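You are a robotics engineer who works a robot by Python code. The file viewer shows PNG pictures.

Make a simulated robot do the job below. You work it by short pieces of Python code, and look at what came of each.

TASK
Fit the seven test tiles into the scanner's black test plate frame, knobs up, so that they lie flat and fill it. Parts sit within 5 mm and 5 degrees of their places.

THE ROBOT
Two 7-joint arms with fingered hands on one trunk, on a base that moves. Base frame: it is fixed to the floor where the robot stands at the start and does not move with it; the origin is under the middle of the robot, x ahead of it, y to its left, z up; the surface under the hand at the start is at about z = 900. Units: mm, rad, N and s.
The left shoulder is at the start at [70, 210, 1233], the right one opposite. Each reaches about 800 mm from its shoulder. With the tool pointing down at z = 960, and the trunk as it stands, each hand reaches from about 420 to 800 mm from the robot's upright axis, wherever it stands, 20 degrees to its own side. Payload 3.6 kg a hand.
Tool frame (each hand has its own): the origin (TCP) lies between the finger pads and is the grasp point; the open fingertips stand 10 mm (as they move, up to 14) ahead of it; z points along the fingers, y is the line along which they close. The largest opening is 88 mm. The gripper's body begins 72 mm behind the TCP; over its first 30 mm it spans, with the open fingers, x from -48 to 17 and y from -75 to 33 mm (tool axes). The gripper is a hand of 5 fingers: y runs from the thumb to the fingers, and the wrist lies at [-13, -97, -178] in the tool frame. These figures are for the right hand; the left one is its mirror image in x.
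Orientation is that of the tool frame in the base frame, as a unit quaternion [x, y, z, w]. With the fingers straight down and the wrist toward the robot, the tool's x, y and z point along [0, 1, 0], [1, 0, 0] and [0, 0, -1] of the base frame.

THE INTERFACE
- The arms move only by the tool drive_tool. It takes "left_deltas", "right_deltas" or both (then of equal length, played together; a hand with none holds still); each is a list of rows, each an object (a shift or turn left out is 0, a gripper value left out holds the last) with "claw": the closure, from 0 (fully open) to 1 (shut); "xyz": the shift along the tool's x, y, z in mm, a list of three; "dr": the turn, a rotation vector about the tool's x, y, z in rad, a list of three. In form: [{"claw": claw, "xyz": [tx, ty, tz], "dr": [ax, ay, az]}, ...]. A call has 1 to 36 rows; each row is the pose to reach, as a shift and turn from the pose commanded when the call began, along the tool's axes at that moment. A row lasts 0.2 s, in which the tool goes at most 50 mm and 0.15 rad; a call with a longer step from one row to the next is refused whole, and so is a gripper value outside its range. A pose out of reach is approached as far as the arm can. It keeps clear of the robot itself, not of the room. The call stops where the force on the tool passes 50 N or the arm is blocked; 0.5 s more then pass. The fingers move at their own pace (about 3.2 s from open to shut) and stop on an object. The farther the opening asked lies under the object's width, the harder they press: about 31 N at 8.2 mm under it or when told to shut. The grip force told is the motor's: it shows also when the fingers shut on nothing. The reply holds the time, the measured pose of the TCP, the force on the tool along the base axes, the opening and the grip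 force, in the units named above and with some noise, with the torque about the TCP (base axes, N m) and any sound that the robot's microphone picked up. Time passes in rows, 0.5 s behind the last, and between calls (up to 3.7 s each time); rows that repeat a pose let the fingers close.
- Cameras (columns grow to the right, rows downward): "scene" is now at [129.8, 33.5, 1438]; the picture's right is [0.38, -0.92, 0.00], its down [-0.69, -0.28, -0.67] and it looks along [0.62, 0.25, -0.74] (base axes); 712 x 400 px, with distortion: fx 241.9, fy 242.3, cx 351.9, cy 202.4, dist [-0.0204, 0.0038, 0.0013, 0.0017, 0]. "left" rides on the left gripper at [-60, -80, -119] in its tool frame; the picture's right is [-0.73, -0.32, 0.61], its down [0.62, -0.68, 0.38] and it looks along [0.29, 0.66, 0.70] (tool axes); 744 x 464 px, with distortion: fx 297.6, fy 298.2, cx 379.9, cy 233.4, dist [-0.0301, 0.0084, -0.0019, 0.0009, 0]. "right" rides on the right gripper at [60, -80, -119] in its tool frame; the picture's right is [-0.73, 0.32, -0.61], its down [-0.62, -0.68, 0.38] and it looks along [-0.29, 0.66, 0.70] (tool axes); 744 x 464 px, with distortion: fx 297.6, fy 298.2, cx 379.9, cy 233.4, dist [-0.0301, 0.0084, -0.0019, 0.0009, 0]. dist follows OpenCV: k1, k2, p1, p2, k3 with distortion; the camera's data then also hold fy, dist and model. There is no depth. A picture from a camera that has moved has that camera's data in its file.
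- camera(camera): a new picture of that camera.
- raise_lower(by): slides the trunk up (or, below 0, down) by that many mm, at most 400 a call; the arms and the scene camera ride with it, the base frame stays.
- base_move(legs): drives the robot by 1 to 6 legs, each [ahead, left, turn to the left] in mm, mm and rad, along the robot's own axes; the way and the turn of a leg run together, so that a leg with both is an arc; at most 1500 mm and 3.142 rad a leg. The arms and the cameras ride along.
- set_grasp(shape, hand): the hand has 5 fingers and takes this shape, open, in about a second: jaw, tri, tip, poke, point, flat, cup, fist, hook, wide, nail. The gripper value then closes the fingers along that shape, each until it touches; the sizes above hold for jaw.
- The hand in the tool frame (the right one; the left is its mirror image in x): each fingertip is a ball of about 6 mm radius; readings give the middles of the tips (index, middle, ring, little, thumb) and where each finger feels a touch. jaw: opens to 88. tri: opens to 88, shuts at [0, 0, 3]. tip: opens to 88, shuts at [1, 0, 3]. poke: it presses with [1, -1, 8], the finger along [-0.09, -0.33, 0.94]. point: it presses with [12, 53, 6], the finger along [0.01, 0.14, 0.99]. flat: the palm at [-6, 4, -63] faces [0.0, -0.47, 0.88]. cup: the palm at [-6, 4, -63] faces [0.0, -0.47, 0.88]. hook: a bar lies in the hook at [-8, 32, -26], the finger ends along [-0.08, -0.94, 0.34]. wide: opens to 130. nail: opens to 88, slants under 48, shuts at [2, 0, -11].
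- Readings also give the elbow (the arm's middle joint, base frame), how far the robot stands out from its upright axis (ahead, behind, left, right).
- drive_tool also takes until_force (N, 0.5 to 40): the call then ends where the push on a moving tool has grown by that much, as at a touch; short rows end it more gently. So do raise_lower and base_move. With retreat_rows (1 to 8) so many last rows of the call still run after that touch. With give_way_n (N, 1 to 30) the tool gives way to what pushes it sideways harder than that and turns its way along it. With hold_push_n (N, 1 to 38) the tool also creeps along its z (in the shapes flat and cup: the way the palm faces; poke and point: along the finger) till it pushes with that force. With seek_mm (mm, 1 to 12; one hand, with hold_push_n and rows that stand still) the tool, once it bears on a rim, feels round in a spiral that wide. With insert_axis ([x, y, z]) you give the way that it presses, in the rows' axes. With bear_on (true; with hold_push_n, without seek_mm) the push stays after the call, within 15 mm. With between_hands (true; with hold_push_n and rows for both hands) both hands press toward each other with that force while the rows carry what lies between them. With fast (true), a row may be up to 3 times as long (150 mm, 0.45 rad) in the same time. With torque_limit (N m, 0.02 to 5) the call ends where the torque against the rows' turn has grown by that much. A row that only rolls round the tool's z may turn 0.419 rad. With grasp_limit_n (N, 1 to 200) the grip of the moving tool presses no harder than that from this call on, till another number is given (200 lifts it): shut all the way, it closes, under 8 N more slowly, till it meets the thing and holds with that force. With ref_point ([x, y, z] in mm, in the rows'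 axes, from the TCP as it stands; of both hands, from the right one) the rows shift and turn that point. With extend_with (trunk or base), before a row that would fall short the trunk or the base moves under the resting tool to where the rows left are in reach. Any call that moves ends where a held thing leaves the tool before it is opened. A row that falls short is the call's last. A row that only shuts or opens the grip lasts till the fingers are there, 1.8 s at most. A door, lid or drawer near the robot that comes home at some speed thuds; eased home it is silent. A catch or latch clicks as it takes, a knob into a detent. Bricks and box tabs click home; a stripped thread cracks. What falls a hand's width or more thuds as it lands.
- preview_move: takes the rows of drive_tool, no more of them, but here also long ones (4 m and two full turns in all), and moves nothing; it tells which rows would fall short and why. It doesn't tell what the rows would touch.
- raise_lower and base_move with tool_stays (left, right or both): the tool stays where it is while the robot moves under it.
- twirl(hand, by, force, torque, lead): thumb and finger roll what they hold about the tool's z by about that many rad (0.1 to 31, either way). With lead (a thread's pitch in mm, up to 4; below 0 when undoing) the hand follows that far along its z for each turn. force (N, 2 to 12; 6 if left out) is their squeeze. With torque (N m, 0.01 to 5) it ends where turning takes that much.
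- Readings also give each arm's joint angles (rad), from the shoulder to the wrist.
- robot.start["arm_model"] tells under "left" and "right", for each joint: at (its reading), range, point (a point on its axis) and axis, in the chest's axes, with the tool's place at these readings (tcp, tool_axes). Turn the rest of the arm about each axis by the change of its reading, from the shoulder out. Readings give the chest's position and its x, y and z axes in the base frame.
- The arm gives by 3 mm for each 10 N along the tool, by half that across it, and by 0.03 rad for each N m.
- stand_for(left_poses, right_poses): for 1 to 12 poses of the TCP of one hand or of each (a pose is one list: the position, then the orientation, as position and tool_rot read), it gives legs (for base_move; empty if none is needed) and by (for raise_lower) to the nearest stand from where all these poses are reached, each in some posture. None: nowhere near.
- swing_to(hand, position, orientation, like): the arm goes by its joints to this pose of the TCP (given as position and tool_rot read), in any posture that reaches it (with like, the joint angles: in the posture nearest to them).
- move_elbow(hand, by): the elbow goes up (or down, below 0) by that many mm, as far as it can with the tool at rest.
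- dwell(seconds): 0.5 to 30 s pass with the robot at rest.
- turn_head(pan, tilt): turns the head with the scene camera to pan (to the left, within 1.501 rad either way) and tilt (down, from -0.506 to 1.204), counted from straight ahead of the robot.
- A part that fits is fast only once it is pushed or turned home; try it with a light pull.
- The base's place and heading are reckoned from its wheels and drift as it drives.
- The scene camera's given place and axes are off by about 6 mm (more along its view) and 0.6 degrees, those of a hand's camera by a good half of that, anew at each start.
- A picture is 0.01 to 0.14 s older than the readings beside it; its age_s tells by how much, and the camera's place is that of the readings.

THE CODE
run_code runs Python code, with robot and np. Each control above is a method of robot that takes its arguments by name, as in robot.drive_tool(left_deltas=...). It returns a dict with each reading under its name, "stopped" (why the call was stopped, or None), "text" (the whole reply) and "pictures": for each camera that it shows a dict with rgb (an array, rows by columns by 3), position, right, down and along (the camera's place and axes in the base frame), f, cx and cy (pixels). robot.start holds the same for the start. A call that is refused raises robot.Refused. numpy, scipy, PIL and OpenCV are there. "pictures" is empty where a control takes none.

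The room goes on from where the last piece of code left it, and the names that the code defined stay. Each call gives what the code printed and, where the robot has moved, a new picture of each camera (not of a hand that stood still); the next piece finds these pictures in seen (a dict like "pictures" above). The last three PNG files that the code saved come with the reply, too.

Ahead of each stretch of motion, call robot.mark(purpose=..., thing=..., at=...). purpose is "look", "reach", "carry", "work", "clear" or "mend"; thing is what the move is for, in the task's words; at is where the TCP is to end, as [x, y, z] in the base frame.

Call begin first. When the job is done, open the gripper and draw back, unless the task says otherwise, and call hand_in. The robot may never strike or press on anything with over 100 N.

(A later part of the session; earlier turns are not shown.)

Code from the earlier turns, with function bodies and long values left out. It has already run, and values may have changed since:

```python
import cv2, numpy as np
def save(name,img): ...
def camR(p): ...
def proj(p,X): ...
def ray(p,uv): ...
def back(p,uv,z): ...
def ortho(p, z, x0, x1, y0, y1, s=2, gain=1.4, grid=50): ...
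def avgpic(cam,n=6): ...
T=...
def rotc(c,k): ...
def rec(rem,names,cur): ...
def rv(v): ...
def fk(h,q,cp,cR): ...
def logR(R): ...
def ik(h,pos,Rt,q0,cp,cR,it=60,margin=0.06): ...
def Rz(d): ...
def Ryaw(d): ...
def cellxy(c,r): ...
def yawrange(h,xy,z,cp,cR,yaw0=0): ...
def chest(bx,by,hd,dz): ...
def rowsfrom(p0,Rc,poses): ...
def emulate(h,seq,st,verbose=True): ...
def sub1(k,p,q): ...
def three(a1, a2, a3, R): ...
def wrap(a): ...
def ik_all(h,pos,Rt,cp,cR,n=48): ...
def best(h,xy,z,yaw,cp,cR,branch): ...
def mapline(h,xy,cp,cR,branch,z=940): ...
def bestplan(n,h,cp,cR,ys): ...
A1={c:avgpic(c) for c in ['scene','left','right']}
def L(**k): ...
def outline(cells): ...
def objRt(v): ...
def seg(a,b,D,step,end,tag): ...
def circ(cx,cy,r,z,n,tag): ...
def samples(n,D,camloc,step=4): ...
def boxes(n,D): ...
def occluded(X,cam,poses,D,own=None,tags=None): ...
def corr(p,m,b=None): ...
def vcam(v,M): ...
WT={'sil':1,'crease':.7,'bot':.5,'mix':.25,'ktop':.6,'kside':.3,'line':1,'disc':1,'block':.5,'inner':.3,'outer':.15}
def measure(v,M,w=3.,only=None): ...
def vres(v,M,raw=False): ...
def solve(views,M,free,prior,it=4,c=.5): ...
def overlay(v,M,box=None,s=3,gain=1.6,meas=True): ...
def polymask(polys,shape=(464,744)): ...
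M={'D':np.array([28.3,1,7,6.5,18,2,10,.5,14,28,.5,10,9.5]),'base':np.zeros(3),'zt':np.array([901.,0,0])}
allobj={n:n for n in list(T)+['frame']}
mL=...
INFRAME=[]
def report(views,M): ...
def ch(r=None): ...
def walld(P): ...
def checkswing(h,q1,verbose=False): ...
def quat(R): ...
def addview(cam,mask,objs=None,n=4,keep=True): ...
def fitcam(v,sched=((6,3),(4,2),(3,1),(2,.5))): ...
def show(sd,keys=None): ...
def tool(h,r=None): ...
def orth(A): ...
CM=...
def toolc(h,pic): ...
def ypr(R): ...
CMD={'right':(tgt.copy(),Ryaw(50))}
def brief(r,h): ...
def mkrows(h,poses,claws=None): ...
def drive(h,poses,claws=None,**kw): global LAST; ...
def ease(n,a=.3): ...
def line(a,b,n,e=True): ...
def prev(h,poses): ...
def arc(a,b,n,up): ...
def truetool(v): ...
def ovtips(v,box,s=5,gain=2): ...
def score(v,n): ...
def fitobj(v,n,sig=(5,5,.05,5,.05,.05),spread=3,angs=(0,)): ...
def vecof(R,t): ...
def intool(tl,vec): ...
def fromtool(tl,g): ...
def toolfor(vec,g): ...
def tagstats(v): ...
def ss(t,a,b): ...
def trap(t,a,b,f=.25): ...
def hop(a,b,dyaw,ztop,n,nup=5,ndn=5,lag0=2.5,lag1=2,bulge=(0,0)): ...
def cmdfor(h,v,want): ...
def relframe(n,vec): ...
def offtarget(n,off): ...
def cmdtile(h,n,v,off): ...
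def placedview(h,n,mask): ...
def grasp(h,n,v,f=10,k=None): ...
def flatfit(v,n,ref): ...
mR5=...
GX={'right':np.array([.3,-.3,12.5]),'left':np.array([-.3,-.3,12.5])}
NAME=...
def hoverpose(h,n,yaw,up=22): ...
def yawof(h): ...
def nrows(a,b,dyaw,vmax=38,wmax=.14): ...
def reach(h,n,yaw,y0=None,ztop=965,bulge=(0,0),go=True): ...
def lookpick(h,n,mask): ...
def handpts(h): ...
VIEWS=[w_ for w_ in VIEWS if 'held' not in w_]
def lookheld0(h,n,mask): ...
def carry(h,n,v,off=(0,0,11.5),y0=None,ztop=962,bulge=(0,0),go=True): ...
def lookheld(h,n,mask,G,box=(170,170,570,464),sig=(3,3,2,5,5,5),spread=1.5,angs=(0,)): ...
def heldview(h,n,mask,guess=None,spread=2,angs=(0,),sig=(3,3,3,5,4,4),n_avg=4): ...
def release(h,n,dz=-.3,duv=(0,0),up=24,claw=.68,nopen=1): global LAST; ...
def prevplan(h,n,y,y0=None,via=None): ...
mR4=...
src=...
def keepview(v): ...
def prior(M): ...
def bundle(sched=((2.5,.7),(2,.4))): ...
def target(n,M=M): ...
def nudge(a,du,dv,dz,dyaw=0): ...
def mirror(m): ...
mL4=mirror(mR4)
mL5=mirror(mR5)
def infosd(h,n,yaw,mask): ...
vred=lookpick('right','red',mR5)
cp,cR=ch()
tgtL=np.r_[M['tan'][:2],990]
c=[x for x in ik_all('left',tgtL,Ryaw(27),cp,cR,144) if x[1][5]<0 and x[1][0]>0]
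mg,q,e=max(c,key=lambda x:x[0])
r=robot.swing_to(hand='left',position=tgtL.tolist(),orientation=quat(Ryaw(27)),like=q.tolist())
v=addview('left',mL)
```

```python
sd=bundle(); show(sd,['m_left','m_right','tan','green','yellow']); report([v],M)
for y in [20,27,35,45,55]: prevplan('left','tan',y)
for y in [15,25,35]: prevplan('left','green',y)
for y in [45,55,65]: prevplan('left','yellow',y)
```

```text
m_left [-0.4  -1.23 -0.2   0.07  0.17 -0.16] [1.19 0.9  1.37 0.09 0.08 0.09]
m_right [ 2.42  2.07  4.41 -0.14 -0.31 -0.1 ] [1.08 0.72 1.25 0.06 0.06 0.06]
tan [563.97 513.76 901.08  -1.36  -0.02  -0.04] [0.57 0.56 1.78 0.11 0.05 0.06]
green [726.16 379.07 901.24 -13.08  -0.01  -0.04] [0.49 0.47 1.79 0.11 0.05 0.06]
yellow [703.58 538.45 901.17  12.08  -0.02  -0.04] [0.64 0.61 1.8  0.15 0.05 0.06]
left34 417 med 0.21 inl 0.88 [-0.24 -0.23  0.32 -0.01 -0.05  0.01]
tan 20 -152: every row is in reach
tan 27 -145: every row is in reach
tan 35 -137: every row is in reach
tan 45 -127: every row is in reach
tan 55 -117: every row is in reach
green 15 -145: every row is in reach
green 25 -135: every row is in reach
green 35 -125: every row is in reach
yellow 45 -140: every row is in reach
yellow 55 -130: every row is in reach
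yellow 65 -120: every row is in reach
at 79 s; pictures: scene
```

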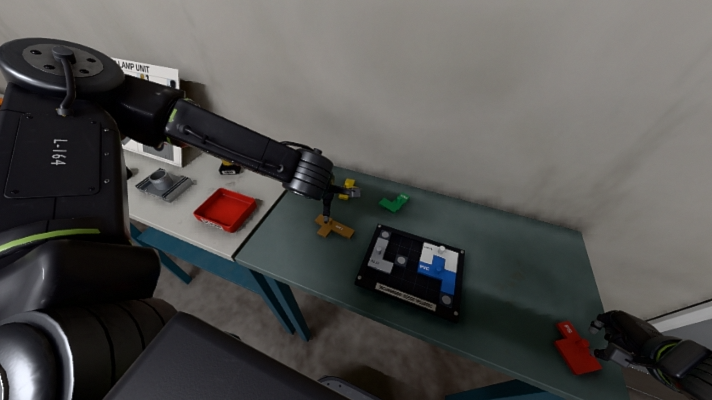

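```python
r=drive('left',line(CMD['left'],hoverpose('left','tan',42),9),.68)
v=lookpick('left','tan',mL5)
save('a.png',ovtips(v,(300,170,640,440),3,1.6))
fl=lambda p:np.ascontiguousarray(cv2.warpAffine(np.asarray(p['rgb'],np.float32),np.array([[-1,0,759.8],[0,1,0]]),(744,464)))
g=lambda im:(255*(np.clip(cv2.resize(im[220:360,330:450],None,fx=5,fy=5,interpolation=cv2.INTER_CUBIC),0,255)/255)**(1/1.8)).astype(np.uint8)
save('b.png',np.hstack([g(v['pic']['rgb']),g(fl(vred['pic']))]))
```

```text
t=81.7 stopped=None pos=[563.8, 514.2, 945.1] F=[0.0, 0.0, -0.4] Tq=[0.02, -0.03, -0.02] w=29.0 gf=0.0
  q=[1.895, 0.796, -2.346, 2.185, 0.836, -1.34, 2.217] tips=[[-0.1, 20.2, 2.9], [6.4, -2.8, -39.3], [20.4, -5.6, -46.6], [31.2, -6.9, -52.5], [0.4, -20.0, 1.7]]
  left joints allow a turn about the tool's z of: [1.222, -1.396]
left35 291 med 0.15 inl 0.95 [ 1.46  1.    0.53  0.15 -0.12 -0.2 ]
score 63.23643226585369
knob base in tool [-0.5  -0.28 34.59] [42.21  0.29 -0.07]
at 82 s; pictures: scene, left, a.png, b.png
```

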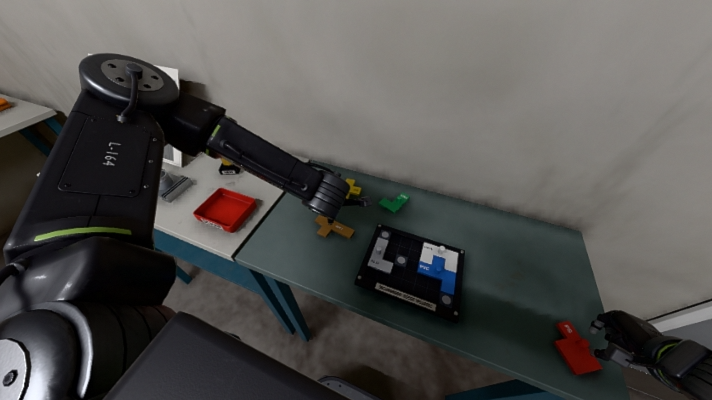

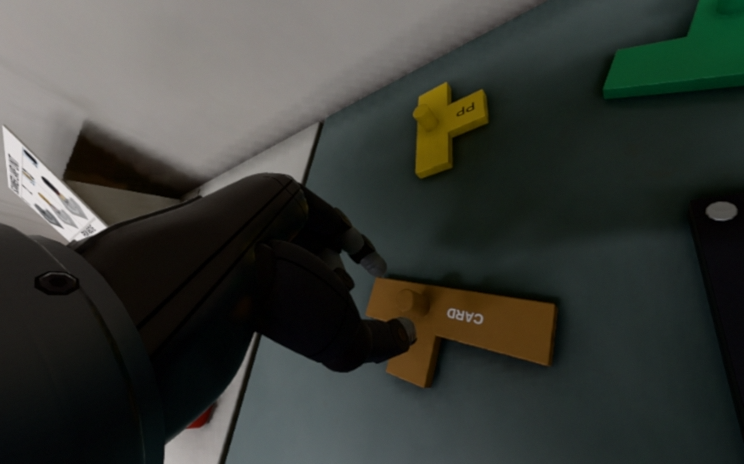

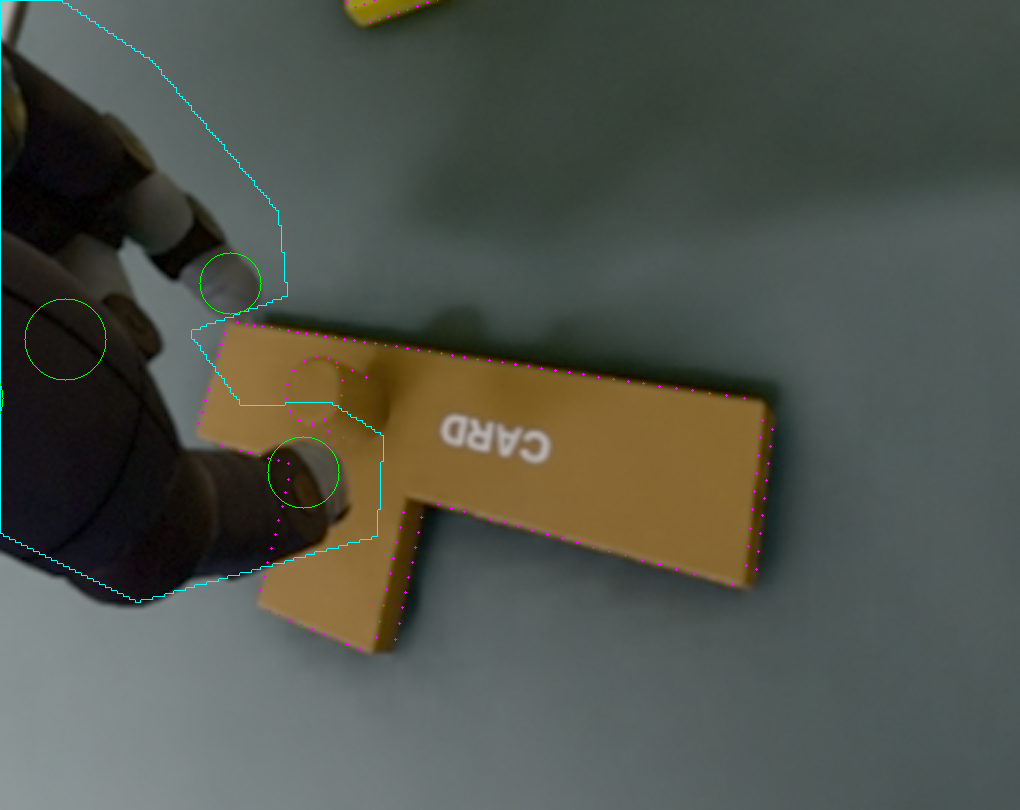

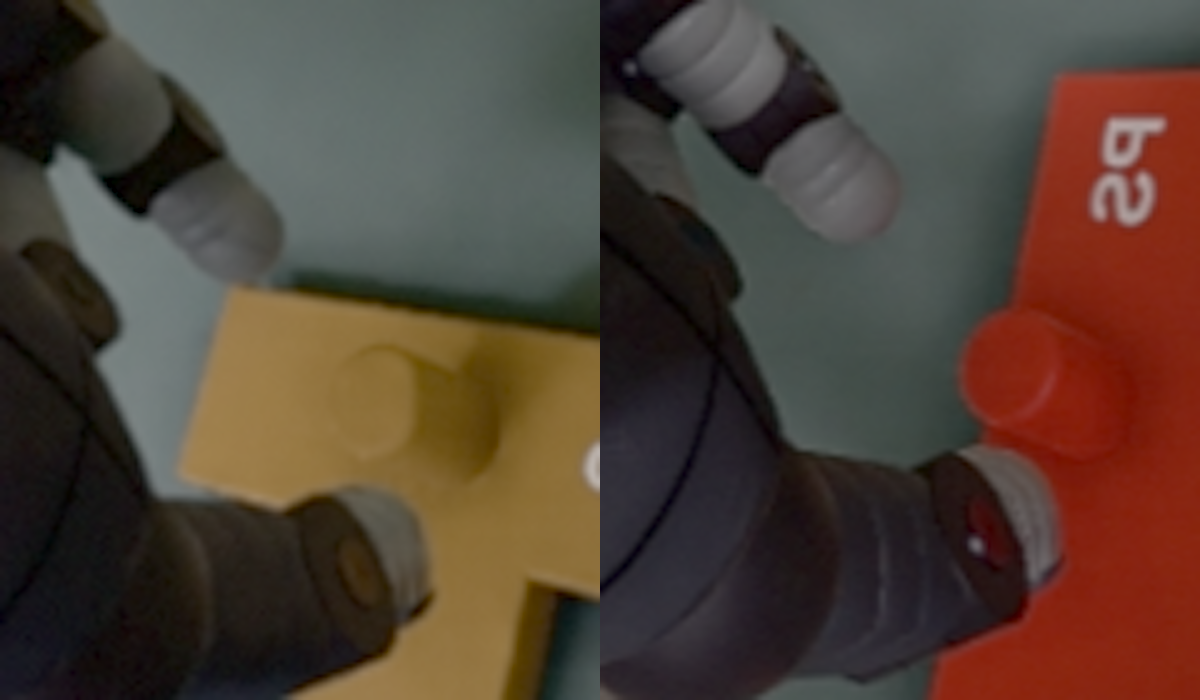

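```python
mL4=np.roll(mirror(mR4),(8,-5),(0,1)); mL5=np.roll(mirror(mR5),(8,-5),(0,1))
for m_ in (mL4,mL5): m_[:10]=0; m_[:,-8:]=0
r=grasp('left','tan',v,f=6)
vg=lookheld0('left','tan',mL4); save('a.png',ovtips(vg,(300,170,640,440),3,1.6))
```

```text
shift [  0.18  -0.02 -21.84]
t=83.3 stopped=None pos=[564.1, 515.0, 924.4] F=[-0.7, -0.7, 0.3] Tq=[0.02, 0.02, 0.01] w=22.9 gf=0.1
  q=[1.833, 0.78, -2.349, 2.152, 0.785, -1.325, 2.243] tips=[[0.2, 18.4, 3.5], [6.7, -3.0, -40.5], [20.4, -5.6, -46.6], [29.9, -6.5, -51.6], [-0.3, -18.7, 3.0]]
  left joints allow a turn about the tool's z of: [1.222, -1.222]
t=84.8 stopped=None pos=[563.6, 515.2, 924.1] F=[0.6, 0.1, -0.7] Tq=[0.01, -0.01, -0.03] w=7.7 gf=6.2
  q=[1.833, 0.782, -2.351, 2.152, 0.785, -1.325, 2.243] tips=[[-1.1, 10.2, 3.2], [6.5, -3.0, -45.3], [21.2, -5.3, -50.8], [30.0, -7.0, -55.3], [0.1, -9.9, 2.3]]
  left_mean force: [-0.14, -0.1, 0.11]
  left_touch: [[-0.5, 7.4, 3.2], None, None, None, [0.6, -5.7, 3.3]]
  right_mean force: [-0.11, -0.21, 0.04]
  left joints allow a turn about the tool's z of: [1.222, -1.222]
left36 172 med 0.15 inl 0.97 [ 0.5  -0.53  0.87  0.04 -0.   -0.01]
h_left36 scores [63, 63, 60, 59, 50, 47, 18, 17, 17] moved [-0.38 -1.02  0.64 -2.6  -0.21  0.28] sd [0.07 0.16 0.27 0.09 0.46 0.59]
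knob base in tool [-0.88 -1.65 12.68] axis [0.29 0.41] relyaw -46.03
tool [564.29 514.48 922.4 ] [42.07  0.27  0.13] cmd [564.17 514.16 922.  ] [42.  0.  0.] err(frame) [-0.3   0.15  0.4 ]
was [563.97 513.76 901.08  -1.36  -0.02  -0.04]
at 85 s; pictures: scene, left, a.png
```

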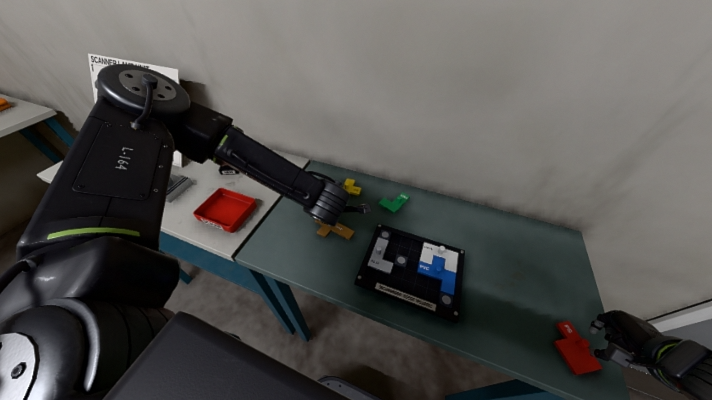

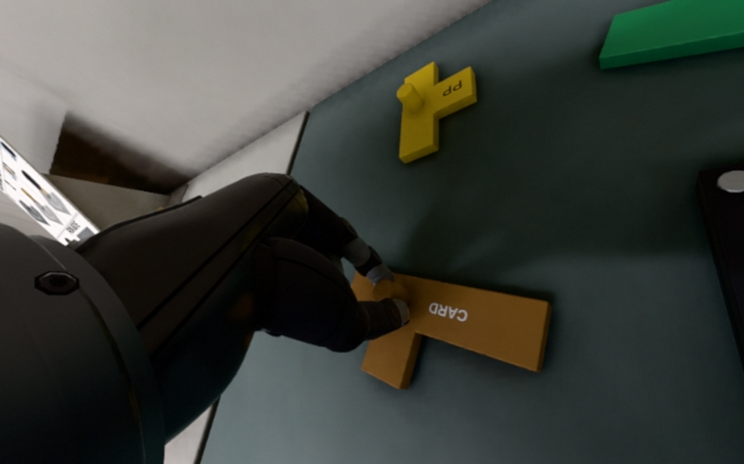

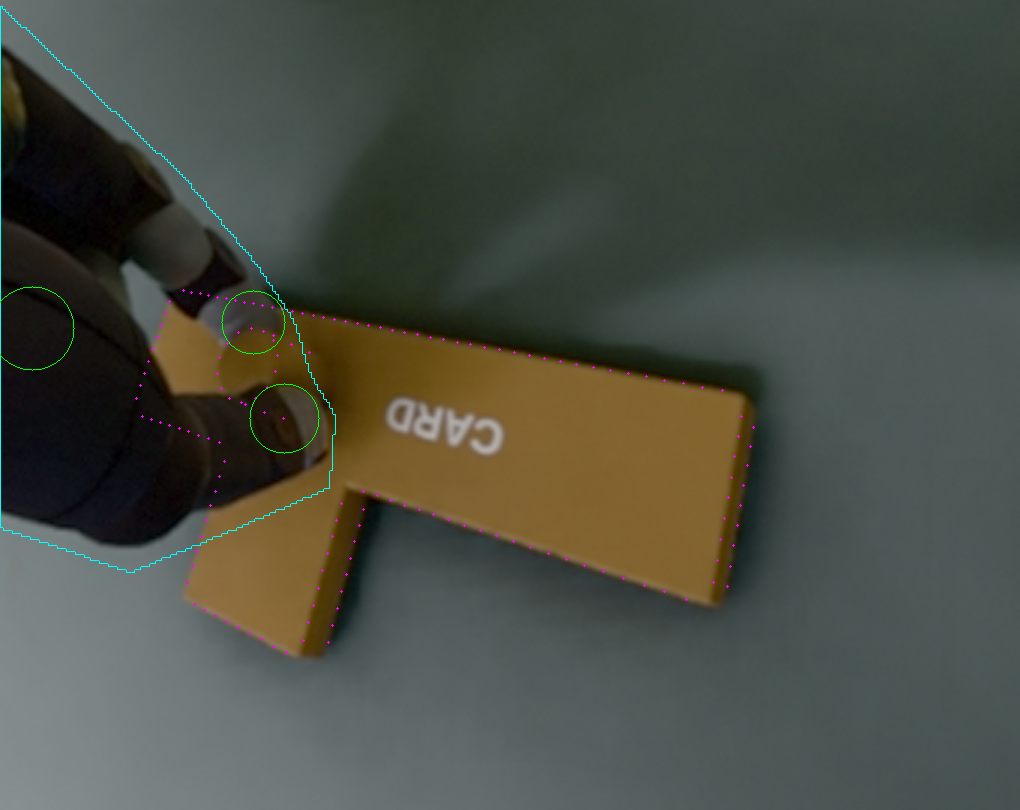

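```python
mL4=polymask([[(0,210),(270,165),(300,177),(350,218),(378,247),(397,273),(394,281),(372,286),(366,277),(352,268),(346,278),(349,290),(357,299),(390,295),(405,297),(413,310),(411,327),(369,344),(355,354),(335,356),(300,346),(260,340),(190,464),(0,464)]])
r=carry('left','tan',vg,(1.5,0,15),ztop=968)
BL=(250,150,650,464)
v=lookheld('left','tan',mL4,vg['inhand'],BL,sig=(3,3,2,10,5,5),angs=(0,-4,4)); tagstats(v)
```

```text
turn -169.34120655088134 rows 33 [492.89 295.65 942.97]
every row is in reach
wall 177.97828354503721
t=91.9 stopped=None pos=[493.2, 294.9, 943.2] F=[-0.3, 0.4, 0.2] Tq=[0.0, 0.01, -0.01] w=7.7 gf=6.2
  q=[1.534, 0.541, -1.869, 1.826, 2.108, -1.004, -1.299] tips=[[-1.1, 10.2, 3.2], [6.4, -1.4, -48.7], [22.4, -4.0, -55.9], [31.0, -4.7, -58.5], [-0.6, -9.8, 2.4]]
  left_touch: [[-1.4, 6.6, 3.2], None, None, None, [-0.3, -5.9, 2.9]]
  left joints allow a turn about the tool's z of: [2.094, -0.698]
left37 280 med 0.30 inl 0.74 [ 0.92 -2.31  1.86  0.09 -0.08  0.1 ]
h_left37 scores [54, 54, 54, 54, 54, 54, 54, 54, 54, 54, 54, 54, 54, 54, 27, 21, 21, 21, 20, 19, 18, 17, 17, 15, 14, 14, 13] moved [-0.09  0.09  0.17  2.94 -0.46 -0.4 ] sd [0.08 0.17 0.29 0.16 0.33 0.54]
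knob base in tool [-1.09 -1.69 12.51] axis [-0.3   0.29] relyaw 316.91
tool [490.81 292.27 942.68] [-127.22   -0.14    0.06] cmd [492.89 295.65 942.97] [-127.34    0.      0.  ] err(frame) [ 3.11 -2.46 -0.29]
rel [ 4.38 -2.55 14.9   3.    0.3  -0.12]
  left37 white bot:9 1.41 crease:33 0.70 kside:5 -0.49 ktop:11 -0.04 sil:20 -0.24
  left37 blue bot:8 0.13 crease:8 0.21 kside:6 0.66 ktop:13 0.25 mix:4 0.25 sil:37 0.54
  left37 alu mix:17 -1.46 sil:20 0.11
  left37 frame block:23 0.11 disc:16 0.15 inner:5 0.82 label:14 0.26 line:8 0.18 outer:39 0.28
  left37 tan bot:16 -0.02 crease:16 0.16 kside:2 0.41 ktop:4 -0.21 mix:17 0.20 sil:41 0.01
at 92 s; pictures: scene, left, a.png
```

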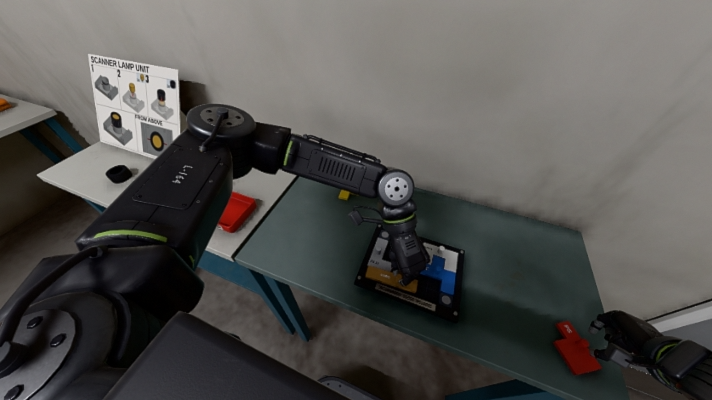

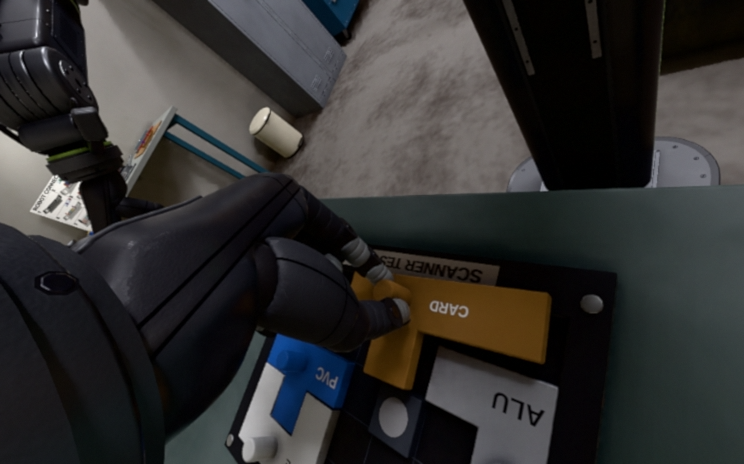

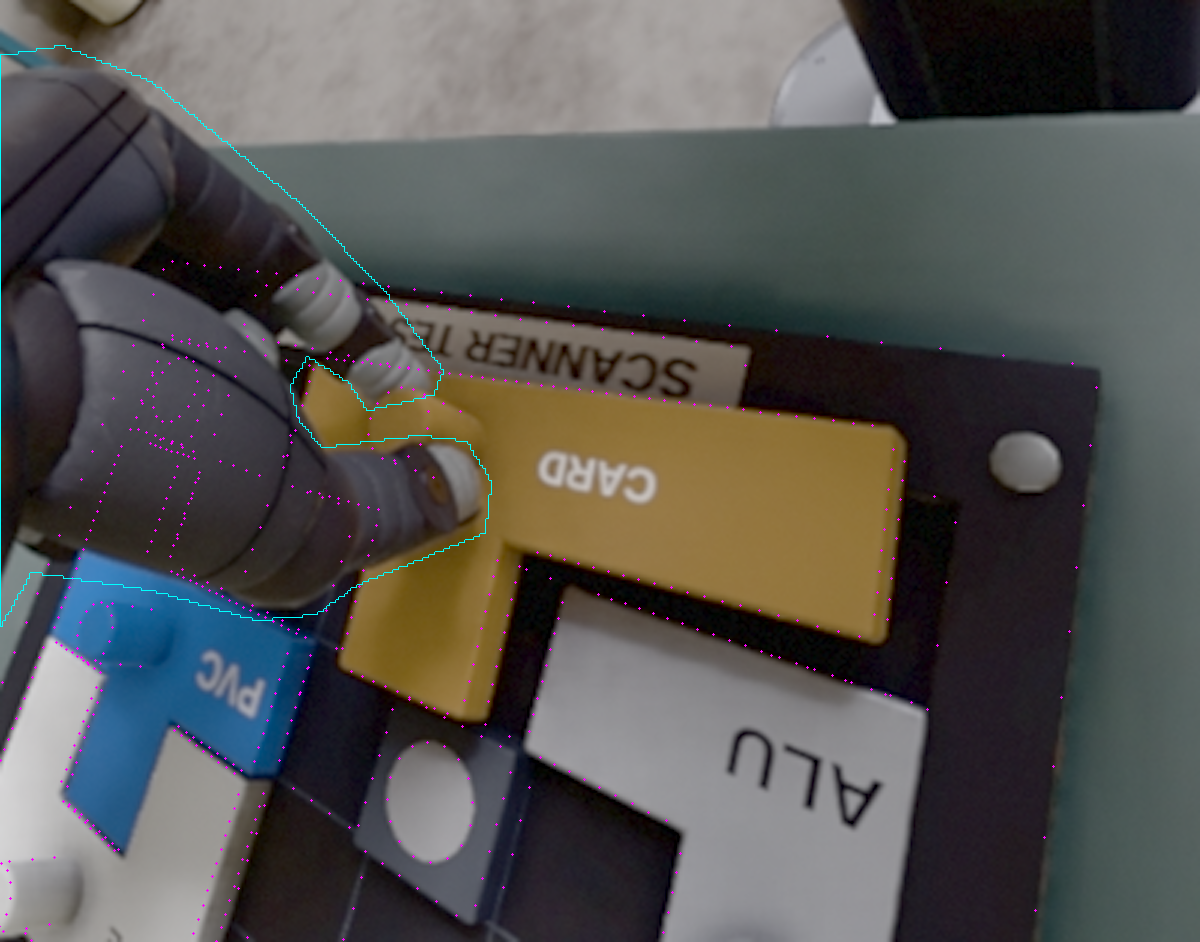

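```python
src=src.replace("        if n=='frame':\n            nn=","        if n!='frame':\n            oth={a:b for a,b in poses.items() if a!=n}\n            ok&=~((tag=='crease')&occluded(X-[0,0,3.5],p['position'],oth,D))\n        if n=='frame':\n            nn=").replace("'mix':.25","'mix':.15")
exec(src)
keepview(v); sd=bundle(((3,1),(2.5,.7),(2,.4),(2,.4))); show(sd,['D','dfl','m_left','m_right','frame',v['held']]); report(VIEWS[-5:],M)
def rels(v=None,n=None):
    for a,b in allobj.items():
        if b in INFRAME: print(a,relframe(a,M[b]))
    if v is not None:
        v['inhand']=intool(truetool(v),M[v['held']]); print('held',n,relframe(n,M[v['held']]),'err(frame)',objRt(M['frame'])[0].T@(truetool(v)[0]-CMD[v['cam']][0]))
rels(v,'tan'); tagstats(VIEWS[-1])
save('a.png',overlay(v,M,(220,230,630,464),4,1.9))
```

```text
D [ 27.96   0.35   8.21   6.26  17.16   6.46  12.74   0.33  14.28  22.29   0.69  12.83   9.04   1.07 -65.09  65.04 -88.28 -74.13  13.48   0.73] [0.03 0.03 0.2  0.04 0.12 0.14 0.22 0.11 0.16 0.29 0.04 0.16 0.02 0.2  0.14 0.19 0.1  0.09 0.19 0.08]
dfl [-0.32] [0.13]
m_left [ 0.03 -1.93  0.49  0.19  0.14 -0.11] [1.1  0.76 1.26 0.07 0.07 0.07]
m_right [ 2.66  2.02  4.56 -0.17 -0.26 -0.02] [1.07 0.71 1.23 0.05 0.05 0.06]
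frame [552.38 277.74 901.35   6.6    0.03  -0.05] [0.26 0.26 1.75 0.06 0.04 0.05]
h_left37 [491.6  294.33 922.31 189.64  -0.2   -0.34] [0.28 0.33 1.78 0.18 0.35 0.55]
right32 418 med 0.21 inl 0.78 [-0.19  0.    0.76 -0.04  0.09  0.06]
right33 113 med 0.10 inl 0.96 [-0.13  0.74  0.22 -0.03 -0.   -0.03]
left34 410 med 0.19 inl 0.87 [-0.71 -0.25 -0.14 -0.04 -0.02  0.04]
left35 292 med 0.16 inl 0.93 [ 0.85  0.59 -0.14  0.02 -0.03 -0.12]
left37 377 med 0.24 inl 0.80 [ 0.26 -0.82  0.81  0.08 -0.05  0.07]
white [ 0.59  0.79 -0.01  0.05  0.01 -0.01]
blue [-0.14  1.64  0.02 -0.1   0.01 -0.01]
alu [-0.81 -0.4  -0.02 -0.01 -0.   -0.01]
held tan [ 4.48 -2.52 14.86  3.04  0.26 -0.26] err(frame) [ 2.72 -0.62  0.2 ]
  left37 white bot:9 1.28 crease:9 1.38 kside:5 -0.54 ktop:12 0.17 sil:28 -0.11
  left37 blue bot:8 0.66 crease:8 0.76 kside:6 1.04 ktop:13 -0.11 mix:5 -0.23 sil:36 0.08
  left37 alu mix:17 -1.43 sil:20 0.09
  left37 frame block:23 0.12 disc:16 0.13 inner:5 0.61 label:14 0.22 line:8 0.17 outer:39 0.27
  left37 tan bot:16 -0.02 crease:16 0.10 kside:2 0.36 ktop:4 -0.17 mix:17 0.21 sil:41 0.01
at 92 s; pictures: a.png
```

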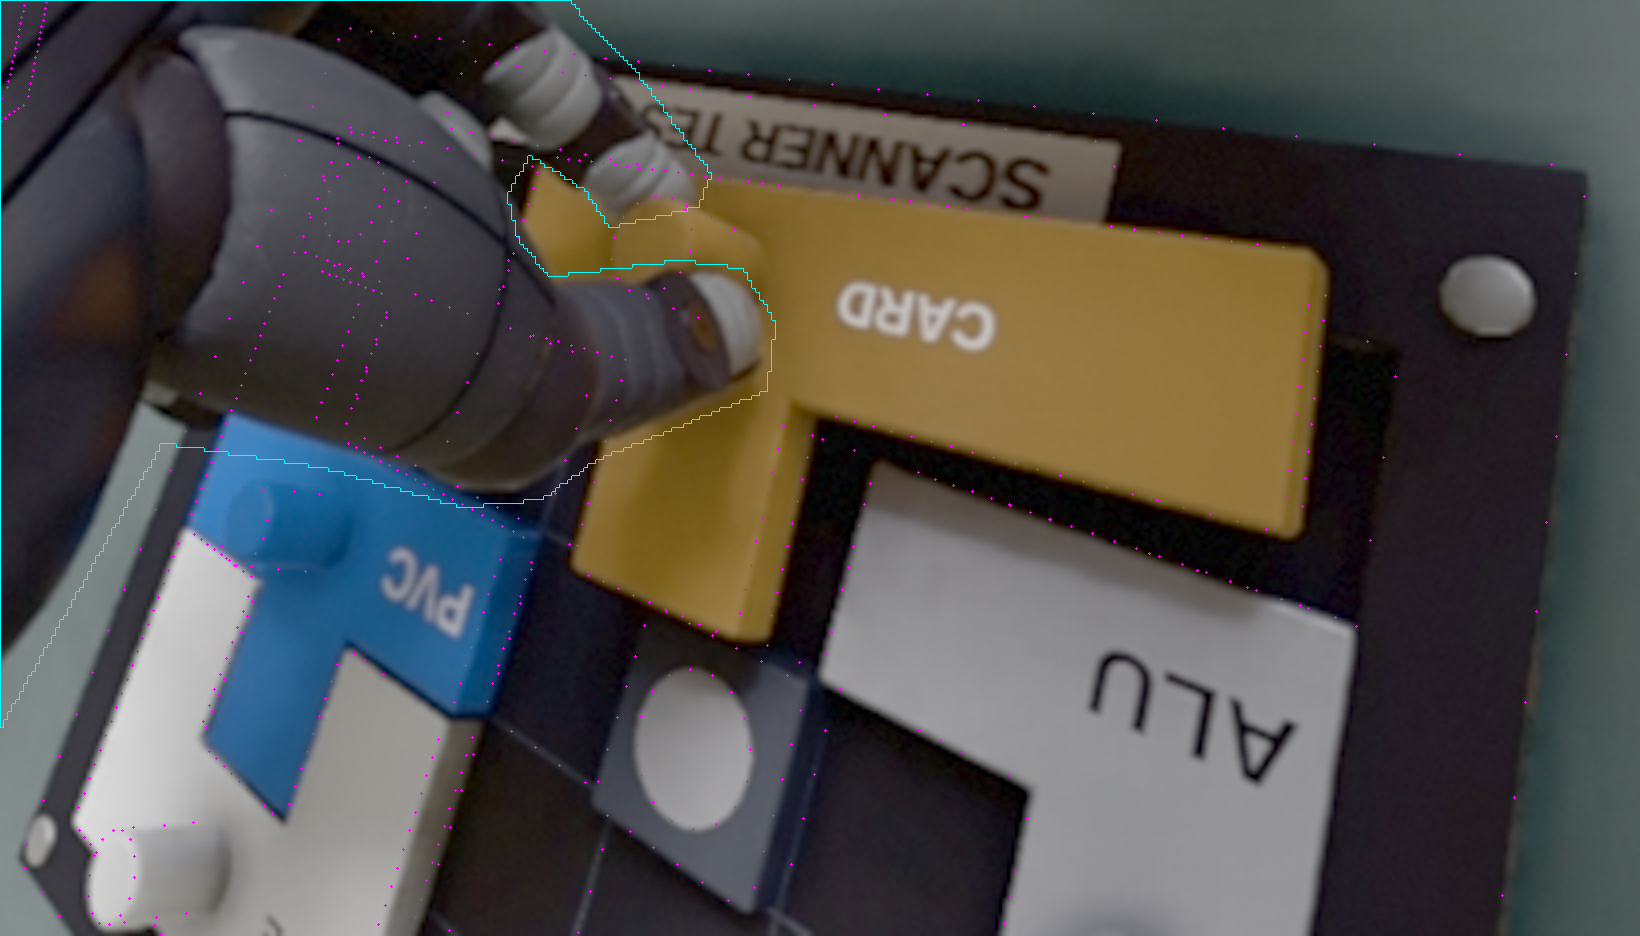

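```python
EP=[0]
def newepoch(names):
    EP[0]+=1
    for n in names:
        k='%s_in_e%d'%(n,EP[0]); M[k]=M[allobj[n]].copy(); allobj[n]=k; INFRAME.append(k)
newepoch(['white'])
for w_ in VIEWS:
    if int(''.join(c for c in w_['id'] if c.isdigit()))>=32: w_['objs']['white']=allobj['white']
M[allobj['white']][1]+=.9; M['blue_in'][1]+=.4
sd=bundle(((3,1),(2.5,.7),(2,.4),(2,.4))); show(sd,['D','dfl','m_left','m_right','frame',v['held']]); report(VIEWS[-5:],M)
rels(v,'tan'); tagstats(VIEWS[-1])
```

```text
D [ 27.97   0.35   8.26   6.26  17.12   6.49  12.76   0.34  14.27  22.28   0.7   12.85   9.04   1.1  -65.08  65.05 -88.29 -74.14  13.5    0.73] [0.03 0.03 0.2  0.04 0.12 0.14 0.22 0.11 0.15 0.28 0.04 0.16 0.02 0.2  0.14 0.19 0.1  0.09 0.19 0.08]
dfl [-0.35] [0.12]
m_left [-0.12 -1.84  0.69  0.18  0.18 -0.15] [1.1  0.76 1.26 0.07 0.07 0.07]
m_right [ 2.68  1.96  4.62 -0.19 -0.27 -0.04] [1.07 0.71 1.23 0.05 0.05 0.06]
frame [552.4  277.74 901.24   6.59   0.    -0.04] [0.26 0.26 1.75 0.06 0.04 0.05]
h_left37 [491.7  294.23 922.06 189.72  -0.05  -0.25] [0.28 0.33 1.78 0.18 0.35 0.55]
right32 423 med 0.16 inl 0.84 [ 0.07  0.01  0.91 -0.03  0.01  0.03]
right33 113 med 0.10 inl 0.96 [-0.08  0.75  0.14 -0.03  0.   -0.03]
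left34 410 med 0.20 inl 0.88 [-0.63 -0.24 -0.14 -0.03 -0.02  0.06]
left35 292 med 0.17 inl 0.94 [ 0.97  0.56 -0.15  0.03 -0.03 -0.1 ]
left37 373 med 0.18 inl 0.87 [ 0.07 -0.83  0.88  0.04  0.   -0.03]
white [-0.62  0.78  0.   -0.    0.   -0.01]
blue [-0.37  1.58  0.01 -0.1   0.01 -0.  ]
alu [-0.8  -0.4  -0.01 -0.   -0.   -0.01]
held tan [ 4.61 -2.45 14.72  3.12  0.2  -0.07] err(frame) [ 2.74 -0.56  0.13]
  left37 white bot:9 0.18 crease:8 0.31 kside:4 0.31 ktop:11 0.26 sil:28 0.02
  left37 blue bot:8 0.71 crease:8 0.83 kside:5 0.77 ktop:13 -0.29 mix:5 -0.27 sil:36 0.09
  left37 alu mix:17 -1.36 sil:20 0.07
  left37 frame block:23 -0.09 disc:16 0.04 inner:5 0.17 label:14 0.14 line:8 0.17 outer:39 -0.09
  left37 tan bot:16 -0.02 crease:16 0.13 kside:2 0.35 ktop:4 -0.18 mix:17 0.22 sil:41 0.02
at 92 s; pictures: none, as the robot has not moved
```

```python
def align(h,n,v,off,z1,level=True):
    cur=relframe(n,M[v['held']]); b1=cmdtile(h,n,v,[off[0],off[1],cur[2]-1,off[2]])
    b2=(b1[0]-[0,0,cur[2]-1-z1],b1[1])
    return drive(h,line(CMD[h],b1,2,False)+line(b1,b2,2,False))
r=align('left','tan',v,(2.,-.1,0),9.3)
v=lookheld('left','tan',mL4,v['inhand'],BL,sig=(3,3,2,10,5,5),angs=(0,-4,4))
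```

```text
t=93.0 stopped=None pos=[495.2, 298.4, 937.6] F=[-0.1, 0.3, -0.6] Tq=[0.0, -0.02, -0.02] w=7.7 gf=6.3
  q=[1.517, 0.527, -1.861, 1.791, 2.115, -1.049, -1.365] tips=[[-1.1, 10.2, 3.2], [6.4, -1.4, -48.7], [22.4, -4.0, -55.9], [31.0, -4.7, -58.5], [-0.6, -9.8, 2.4]]
  left_touch: [[-1.0, 6.7, 2.5], None, None, None, [-1.2, -5.3, 3.2]]
  left joints allow a turn about the tool's z of: [2.094, -0.698]
left38 281 med 0.19 inl 0.86 [-1.34 -0.04 -0.13  0.04 -0.08  0.08]
h_left38 scores [53, 53, 53, 53, 53, 53, 53, 53, 53, 53, 53, 53, 53, 53, 53, 49, 44, 43, 40, 26, 26, 26, 22, 21, 21, 18, 14] moved [-0.07  0.12  0.28 -0.11  0.24  0.35] sd [0.07 0.18 0.33 0.17 0.38 0.59]
knob base in tool [-1.67 -0.58 12.76] axis [0.1  0.16] relyaw 316.74
tool [494.84 296.04 938.03] [-130.45    0.06    0.22] cmd [494.92 298.44 937.54] [-130.46    0.06    0.2 ] err(frame) [ 2.38 -0.36  0.49]
rel [ 1.51  0.09  9.94 -0.31 -0.21  0.27]
at 93 s; pictures: scene, left, a.png
```

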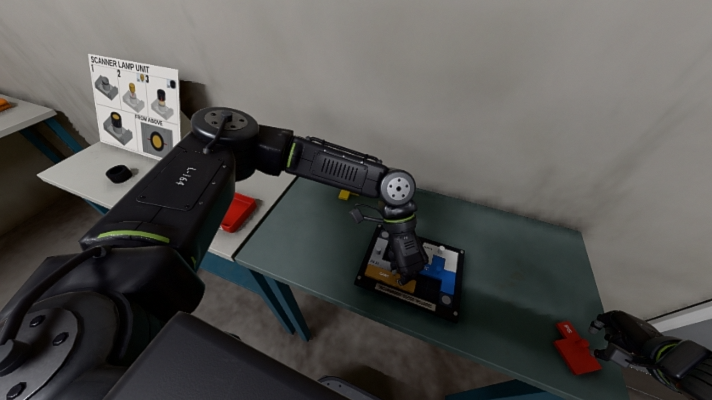

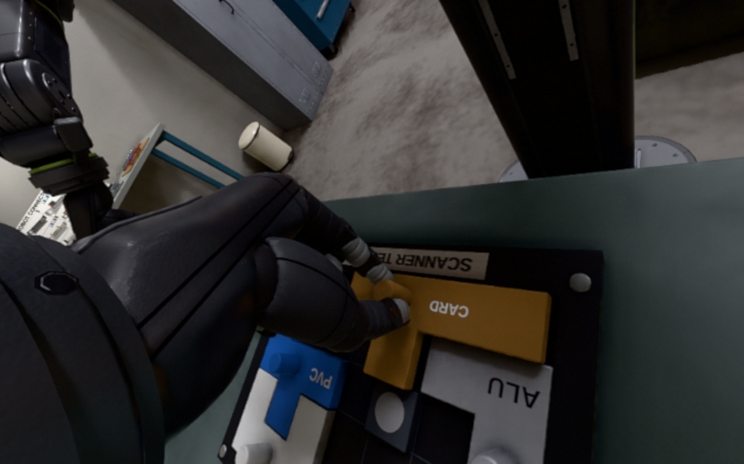

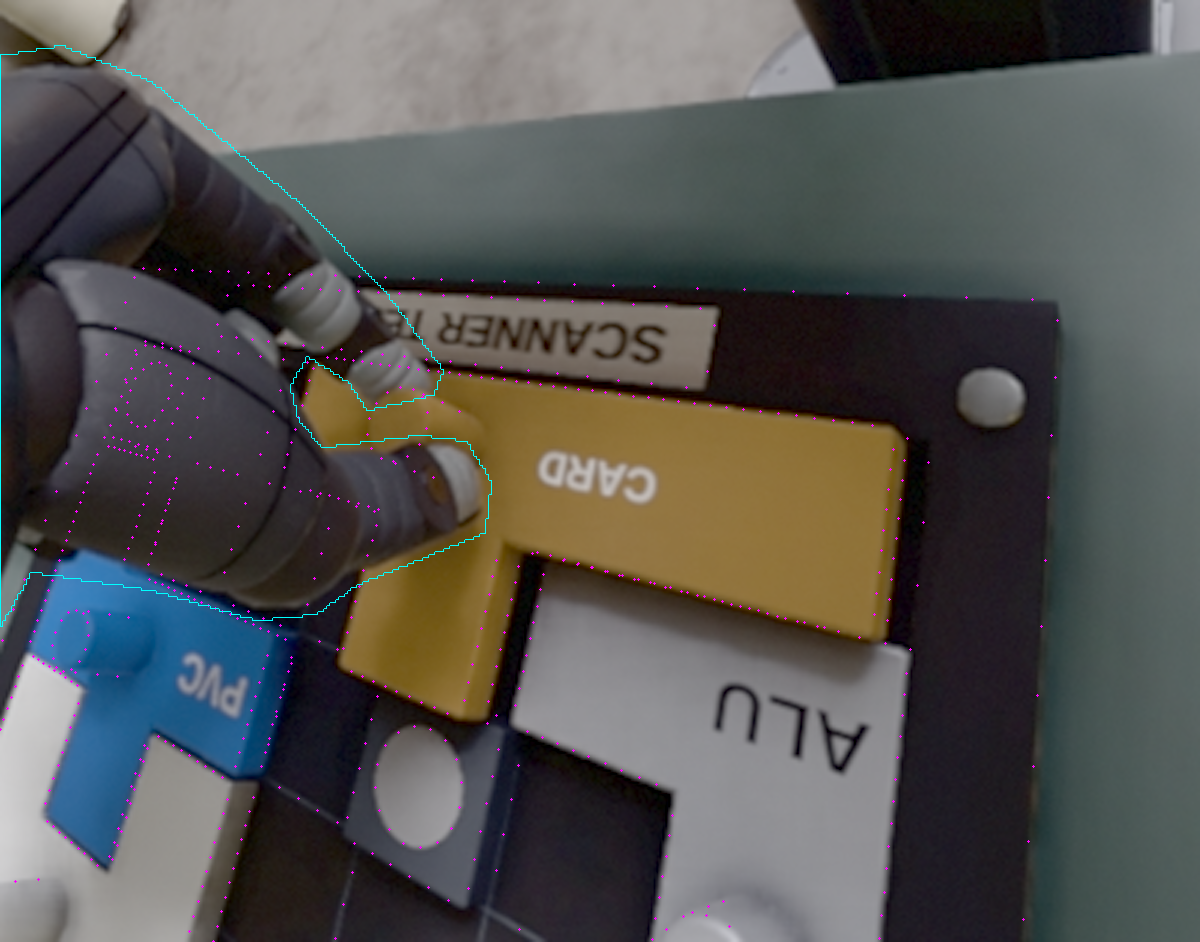

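```python
def insert(h,n,v,off,z1=.5,f=2.5,gain=1.):
    cur=relframe(n,M[v['held']]); a=CMD[h]
    b1=nudge(a,gain*(off[0]-cur[0]),gain*(off[1]-cur[1]),-.4,off[2]-cur[3]); b2=nudge(b1,0,0,z1-cur[2]+.4)
    ez=truetool(v)[0][2]-a[0][2]
    r=drive(h,[b1]+line(b1,b2,5,False),until_force=f)
    v2=lookheld(h,n,mL4 if h=='left' else mR4,v['inhand'],BL if h=='left' else (170,170,570,464),sig=(3,3,3,10,8,8))
    if r['stopped']: CMD[h]=(np.r_[CMD[h][0][:2],truetool(v2)[0][2]-ez],CMD[h][1])
    return v2
v=insert('left','tan',v,(1.5,-.1,0),z1=1)
```

```text
t=94.7 stopped=None pos=[495.2, 296.7, 928.0] F=[-0.5, 0.2, -0.5] Tq=[0.0, 0.01, 0.0] w=7.7 gf=6.1
  q=[1.501, 0.522, -1.874, 1.78, 2.108, -1.033, -1.377] tips=[[-1.1, 10.2, 3.2], [6.4, -1.4, -48.7], [22.4, -4.0, -55.9], [31.0, -4.7, -58.5], [-0.6, -9.8, 2.4]]
  left_touch: [[-0.7, 7.2, 2.9], None, None, None, [-0.8, -5.3, 3.2]]
  left joints allow a turn about the tool's z of: [2.094, -0.698]
left39 282 med 0.18 inl 0.87 [-0.71 -0.49  0.97 -0.02  0.03 -0.05]
h_left39 scores [52, 52, 52, 49, 49, 49, 49, 49, 36] moved [ 0.05 -0.51  0.99 -0.55  2.66  3.42] sd [0.07 0.15 0.23 0.1  0.25 0.41]
knob base in tool [-0.7  -0.26 11.79] axis [ 4.43 -0.02] relyaw 316.18
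tool [494.01 295.76 929.09] [-130.37    0.1     0.18] cmd [494.74 298.43 928.6 ] [-130.15    0.06    0.2 ] err(frame) [ 2.57 -1.02  0.49]
rel [ 2.18 -0.75  1.99 -0.78 -3.25  3.35]
at 95 s; pictures: scene, left, a.png
```

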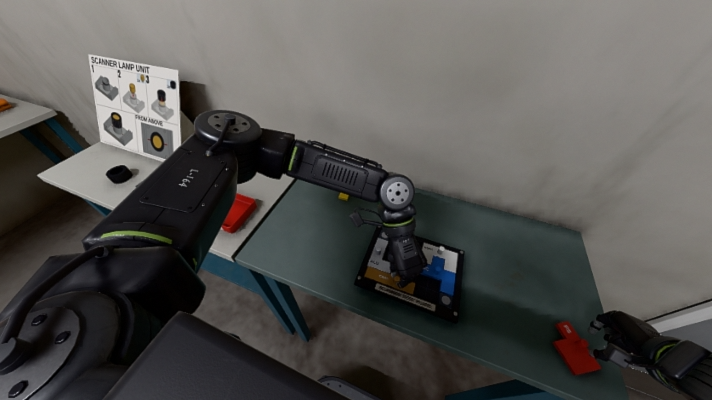

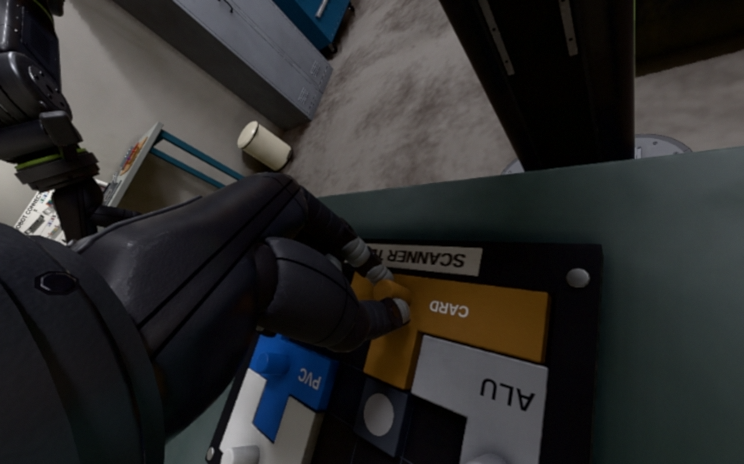

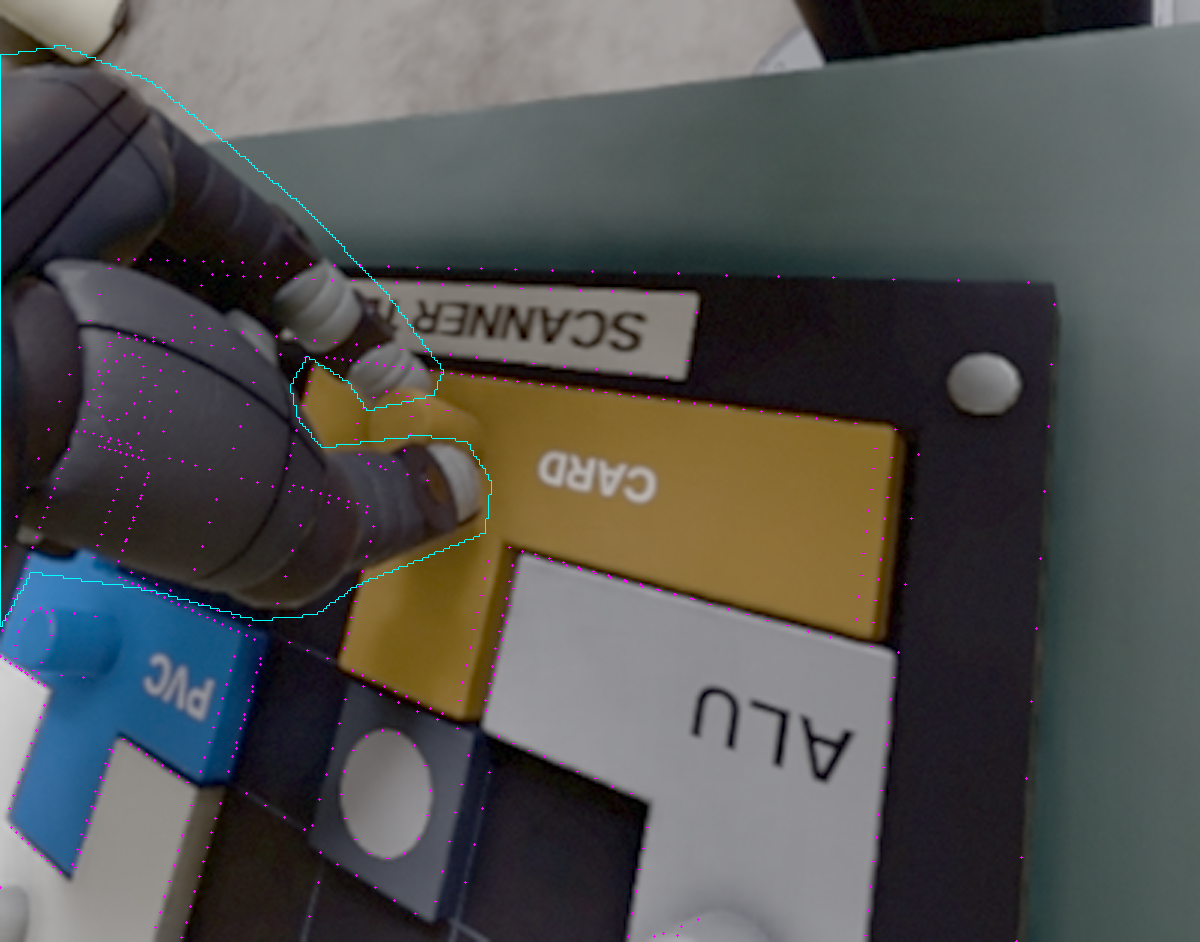

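```python
Gt=intool((np.zeros(3),np.eye(3)),M['h_left38'])
def rigid(v,n,G):
    x=fromtool(truetool(v),G); print('rigid rel',relframe(n,x)); return x
v37=[w_ for w_ in VIEWS if w_['id']=='left37'][0]; Gt=intool(truetool(v37),M['h_left37'])
rigid(v,'tan',Gt)
def inhandshift(va,vb,box):
    x0,y0,x1,y1=box; a=np.asarray(va['pic']['rgb'],np.float32)[y0:y1,x0:x1].mean(-1); b=np.asarray(vb['pic']['rgb'],np.float32)[y0:y1,x0:x1].mean(-1)
    cc,W=cv2.findTransformECC(a,b,np.eye(2,3,dtype=np.float32),cv2.MOTION_AFFINE); print('ecc',round(cc,3),W.round(3).tolist())
inhandshift(v37,v,(424,294,476,324))
a=CMD['left']; b=nudge(a,-3.3,0,-1)
r=drive('left',line(a,b,3,False),until_force=3)
v=lookheld('left','tan',mL4,Gt,BL,sig=(1,1,.3,3,.3,.3),spread=.5); rigid(v,'tan',Gt); inhandshift(v37,v,(424,294,476,324))
```

```text
rigid rel [ 1.8  -0.7   0.72 -0.12  0.16  0.03]
ecc 0.998 [[1.0010000467300415, -0.00800000037997961, 0.13099999725818634], [-0.004000000189989805, 0.9980000257492065, 0.10400000214576721]]
t=96.2 stopped=None pos=[494.9, 301.3, 928.2] F=[0.3, -0.5, 0.6] Tq=[-0.01, 0.0, 0.03] w=7.7 gf=5.9
  q=[1.499, 0.529, -1.876, 1.78, 2.107, -1.035, -1.384] tips=[[-0.6, 11.2, 2.9], [6.4, -1.4, -48.7], [22.4, -4.0, -55.9], [31.0, -4.7, -58.5], [-0.3, -10.2, 3.1]]
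  left_touch: [[-1.3, 7.6, 3.2], None, None, None, [-0.3, -5.8, 3.1]]
  left joints allow a turn about the tool's z of: [2.094, -0.698]
left40 283 med 0.21 inl 0.85 [-0.94 -0.65  0.07 -0.07 -0.02  0.01]
h_left40 scores [42, 42, 42, 42, 42, 42, 42, 42, 42] moved [ 0.04 -0.5   0.3  -0.51 -0.03 -0.09] sd [0.07 0.26 0.21 0.12 0.24 0.26]
knob base in tool [-1.25 -0.17 12.74] axis [-0.4   0.24] relyaw 316.34
tool [493.95 298.83 928.39] [-130.35    0.12    0.24] cmd [494.36 301.71 927.6 ] [-130.15    0.06    0.2 ] err(frame) [ 2.81 -0.74  0.79]
rel [-0.76 -0.45  0.32 -0.6   0.18  0.02]
rigid rel [-1.27 -0.44  0.02 -0.09  0.09  0.06]
ecc 0.984 [[1.0, -0.010999999940395355, -1.1710000038146973], [0.007000000216066837, 1.003000020980835, 0.09600000083446503]]
at 96 s; pictures: scene, left, a.png
```

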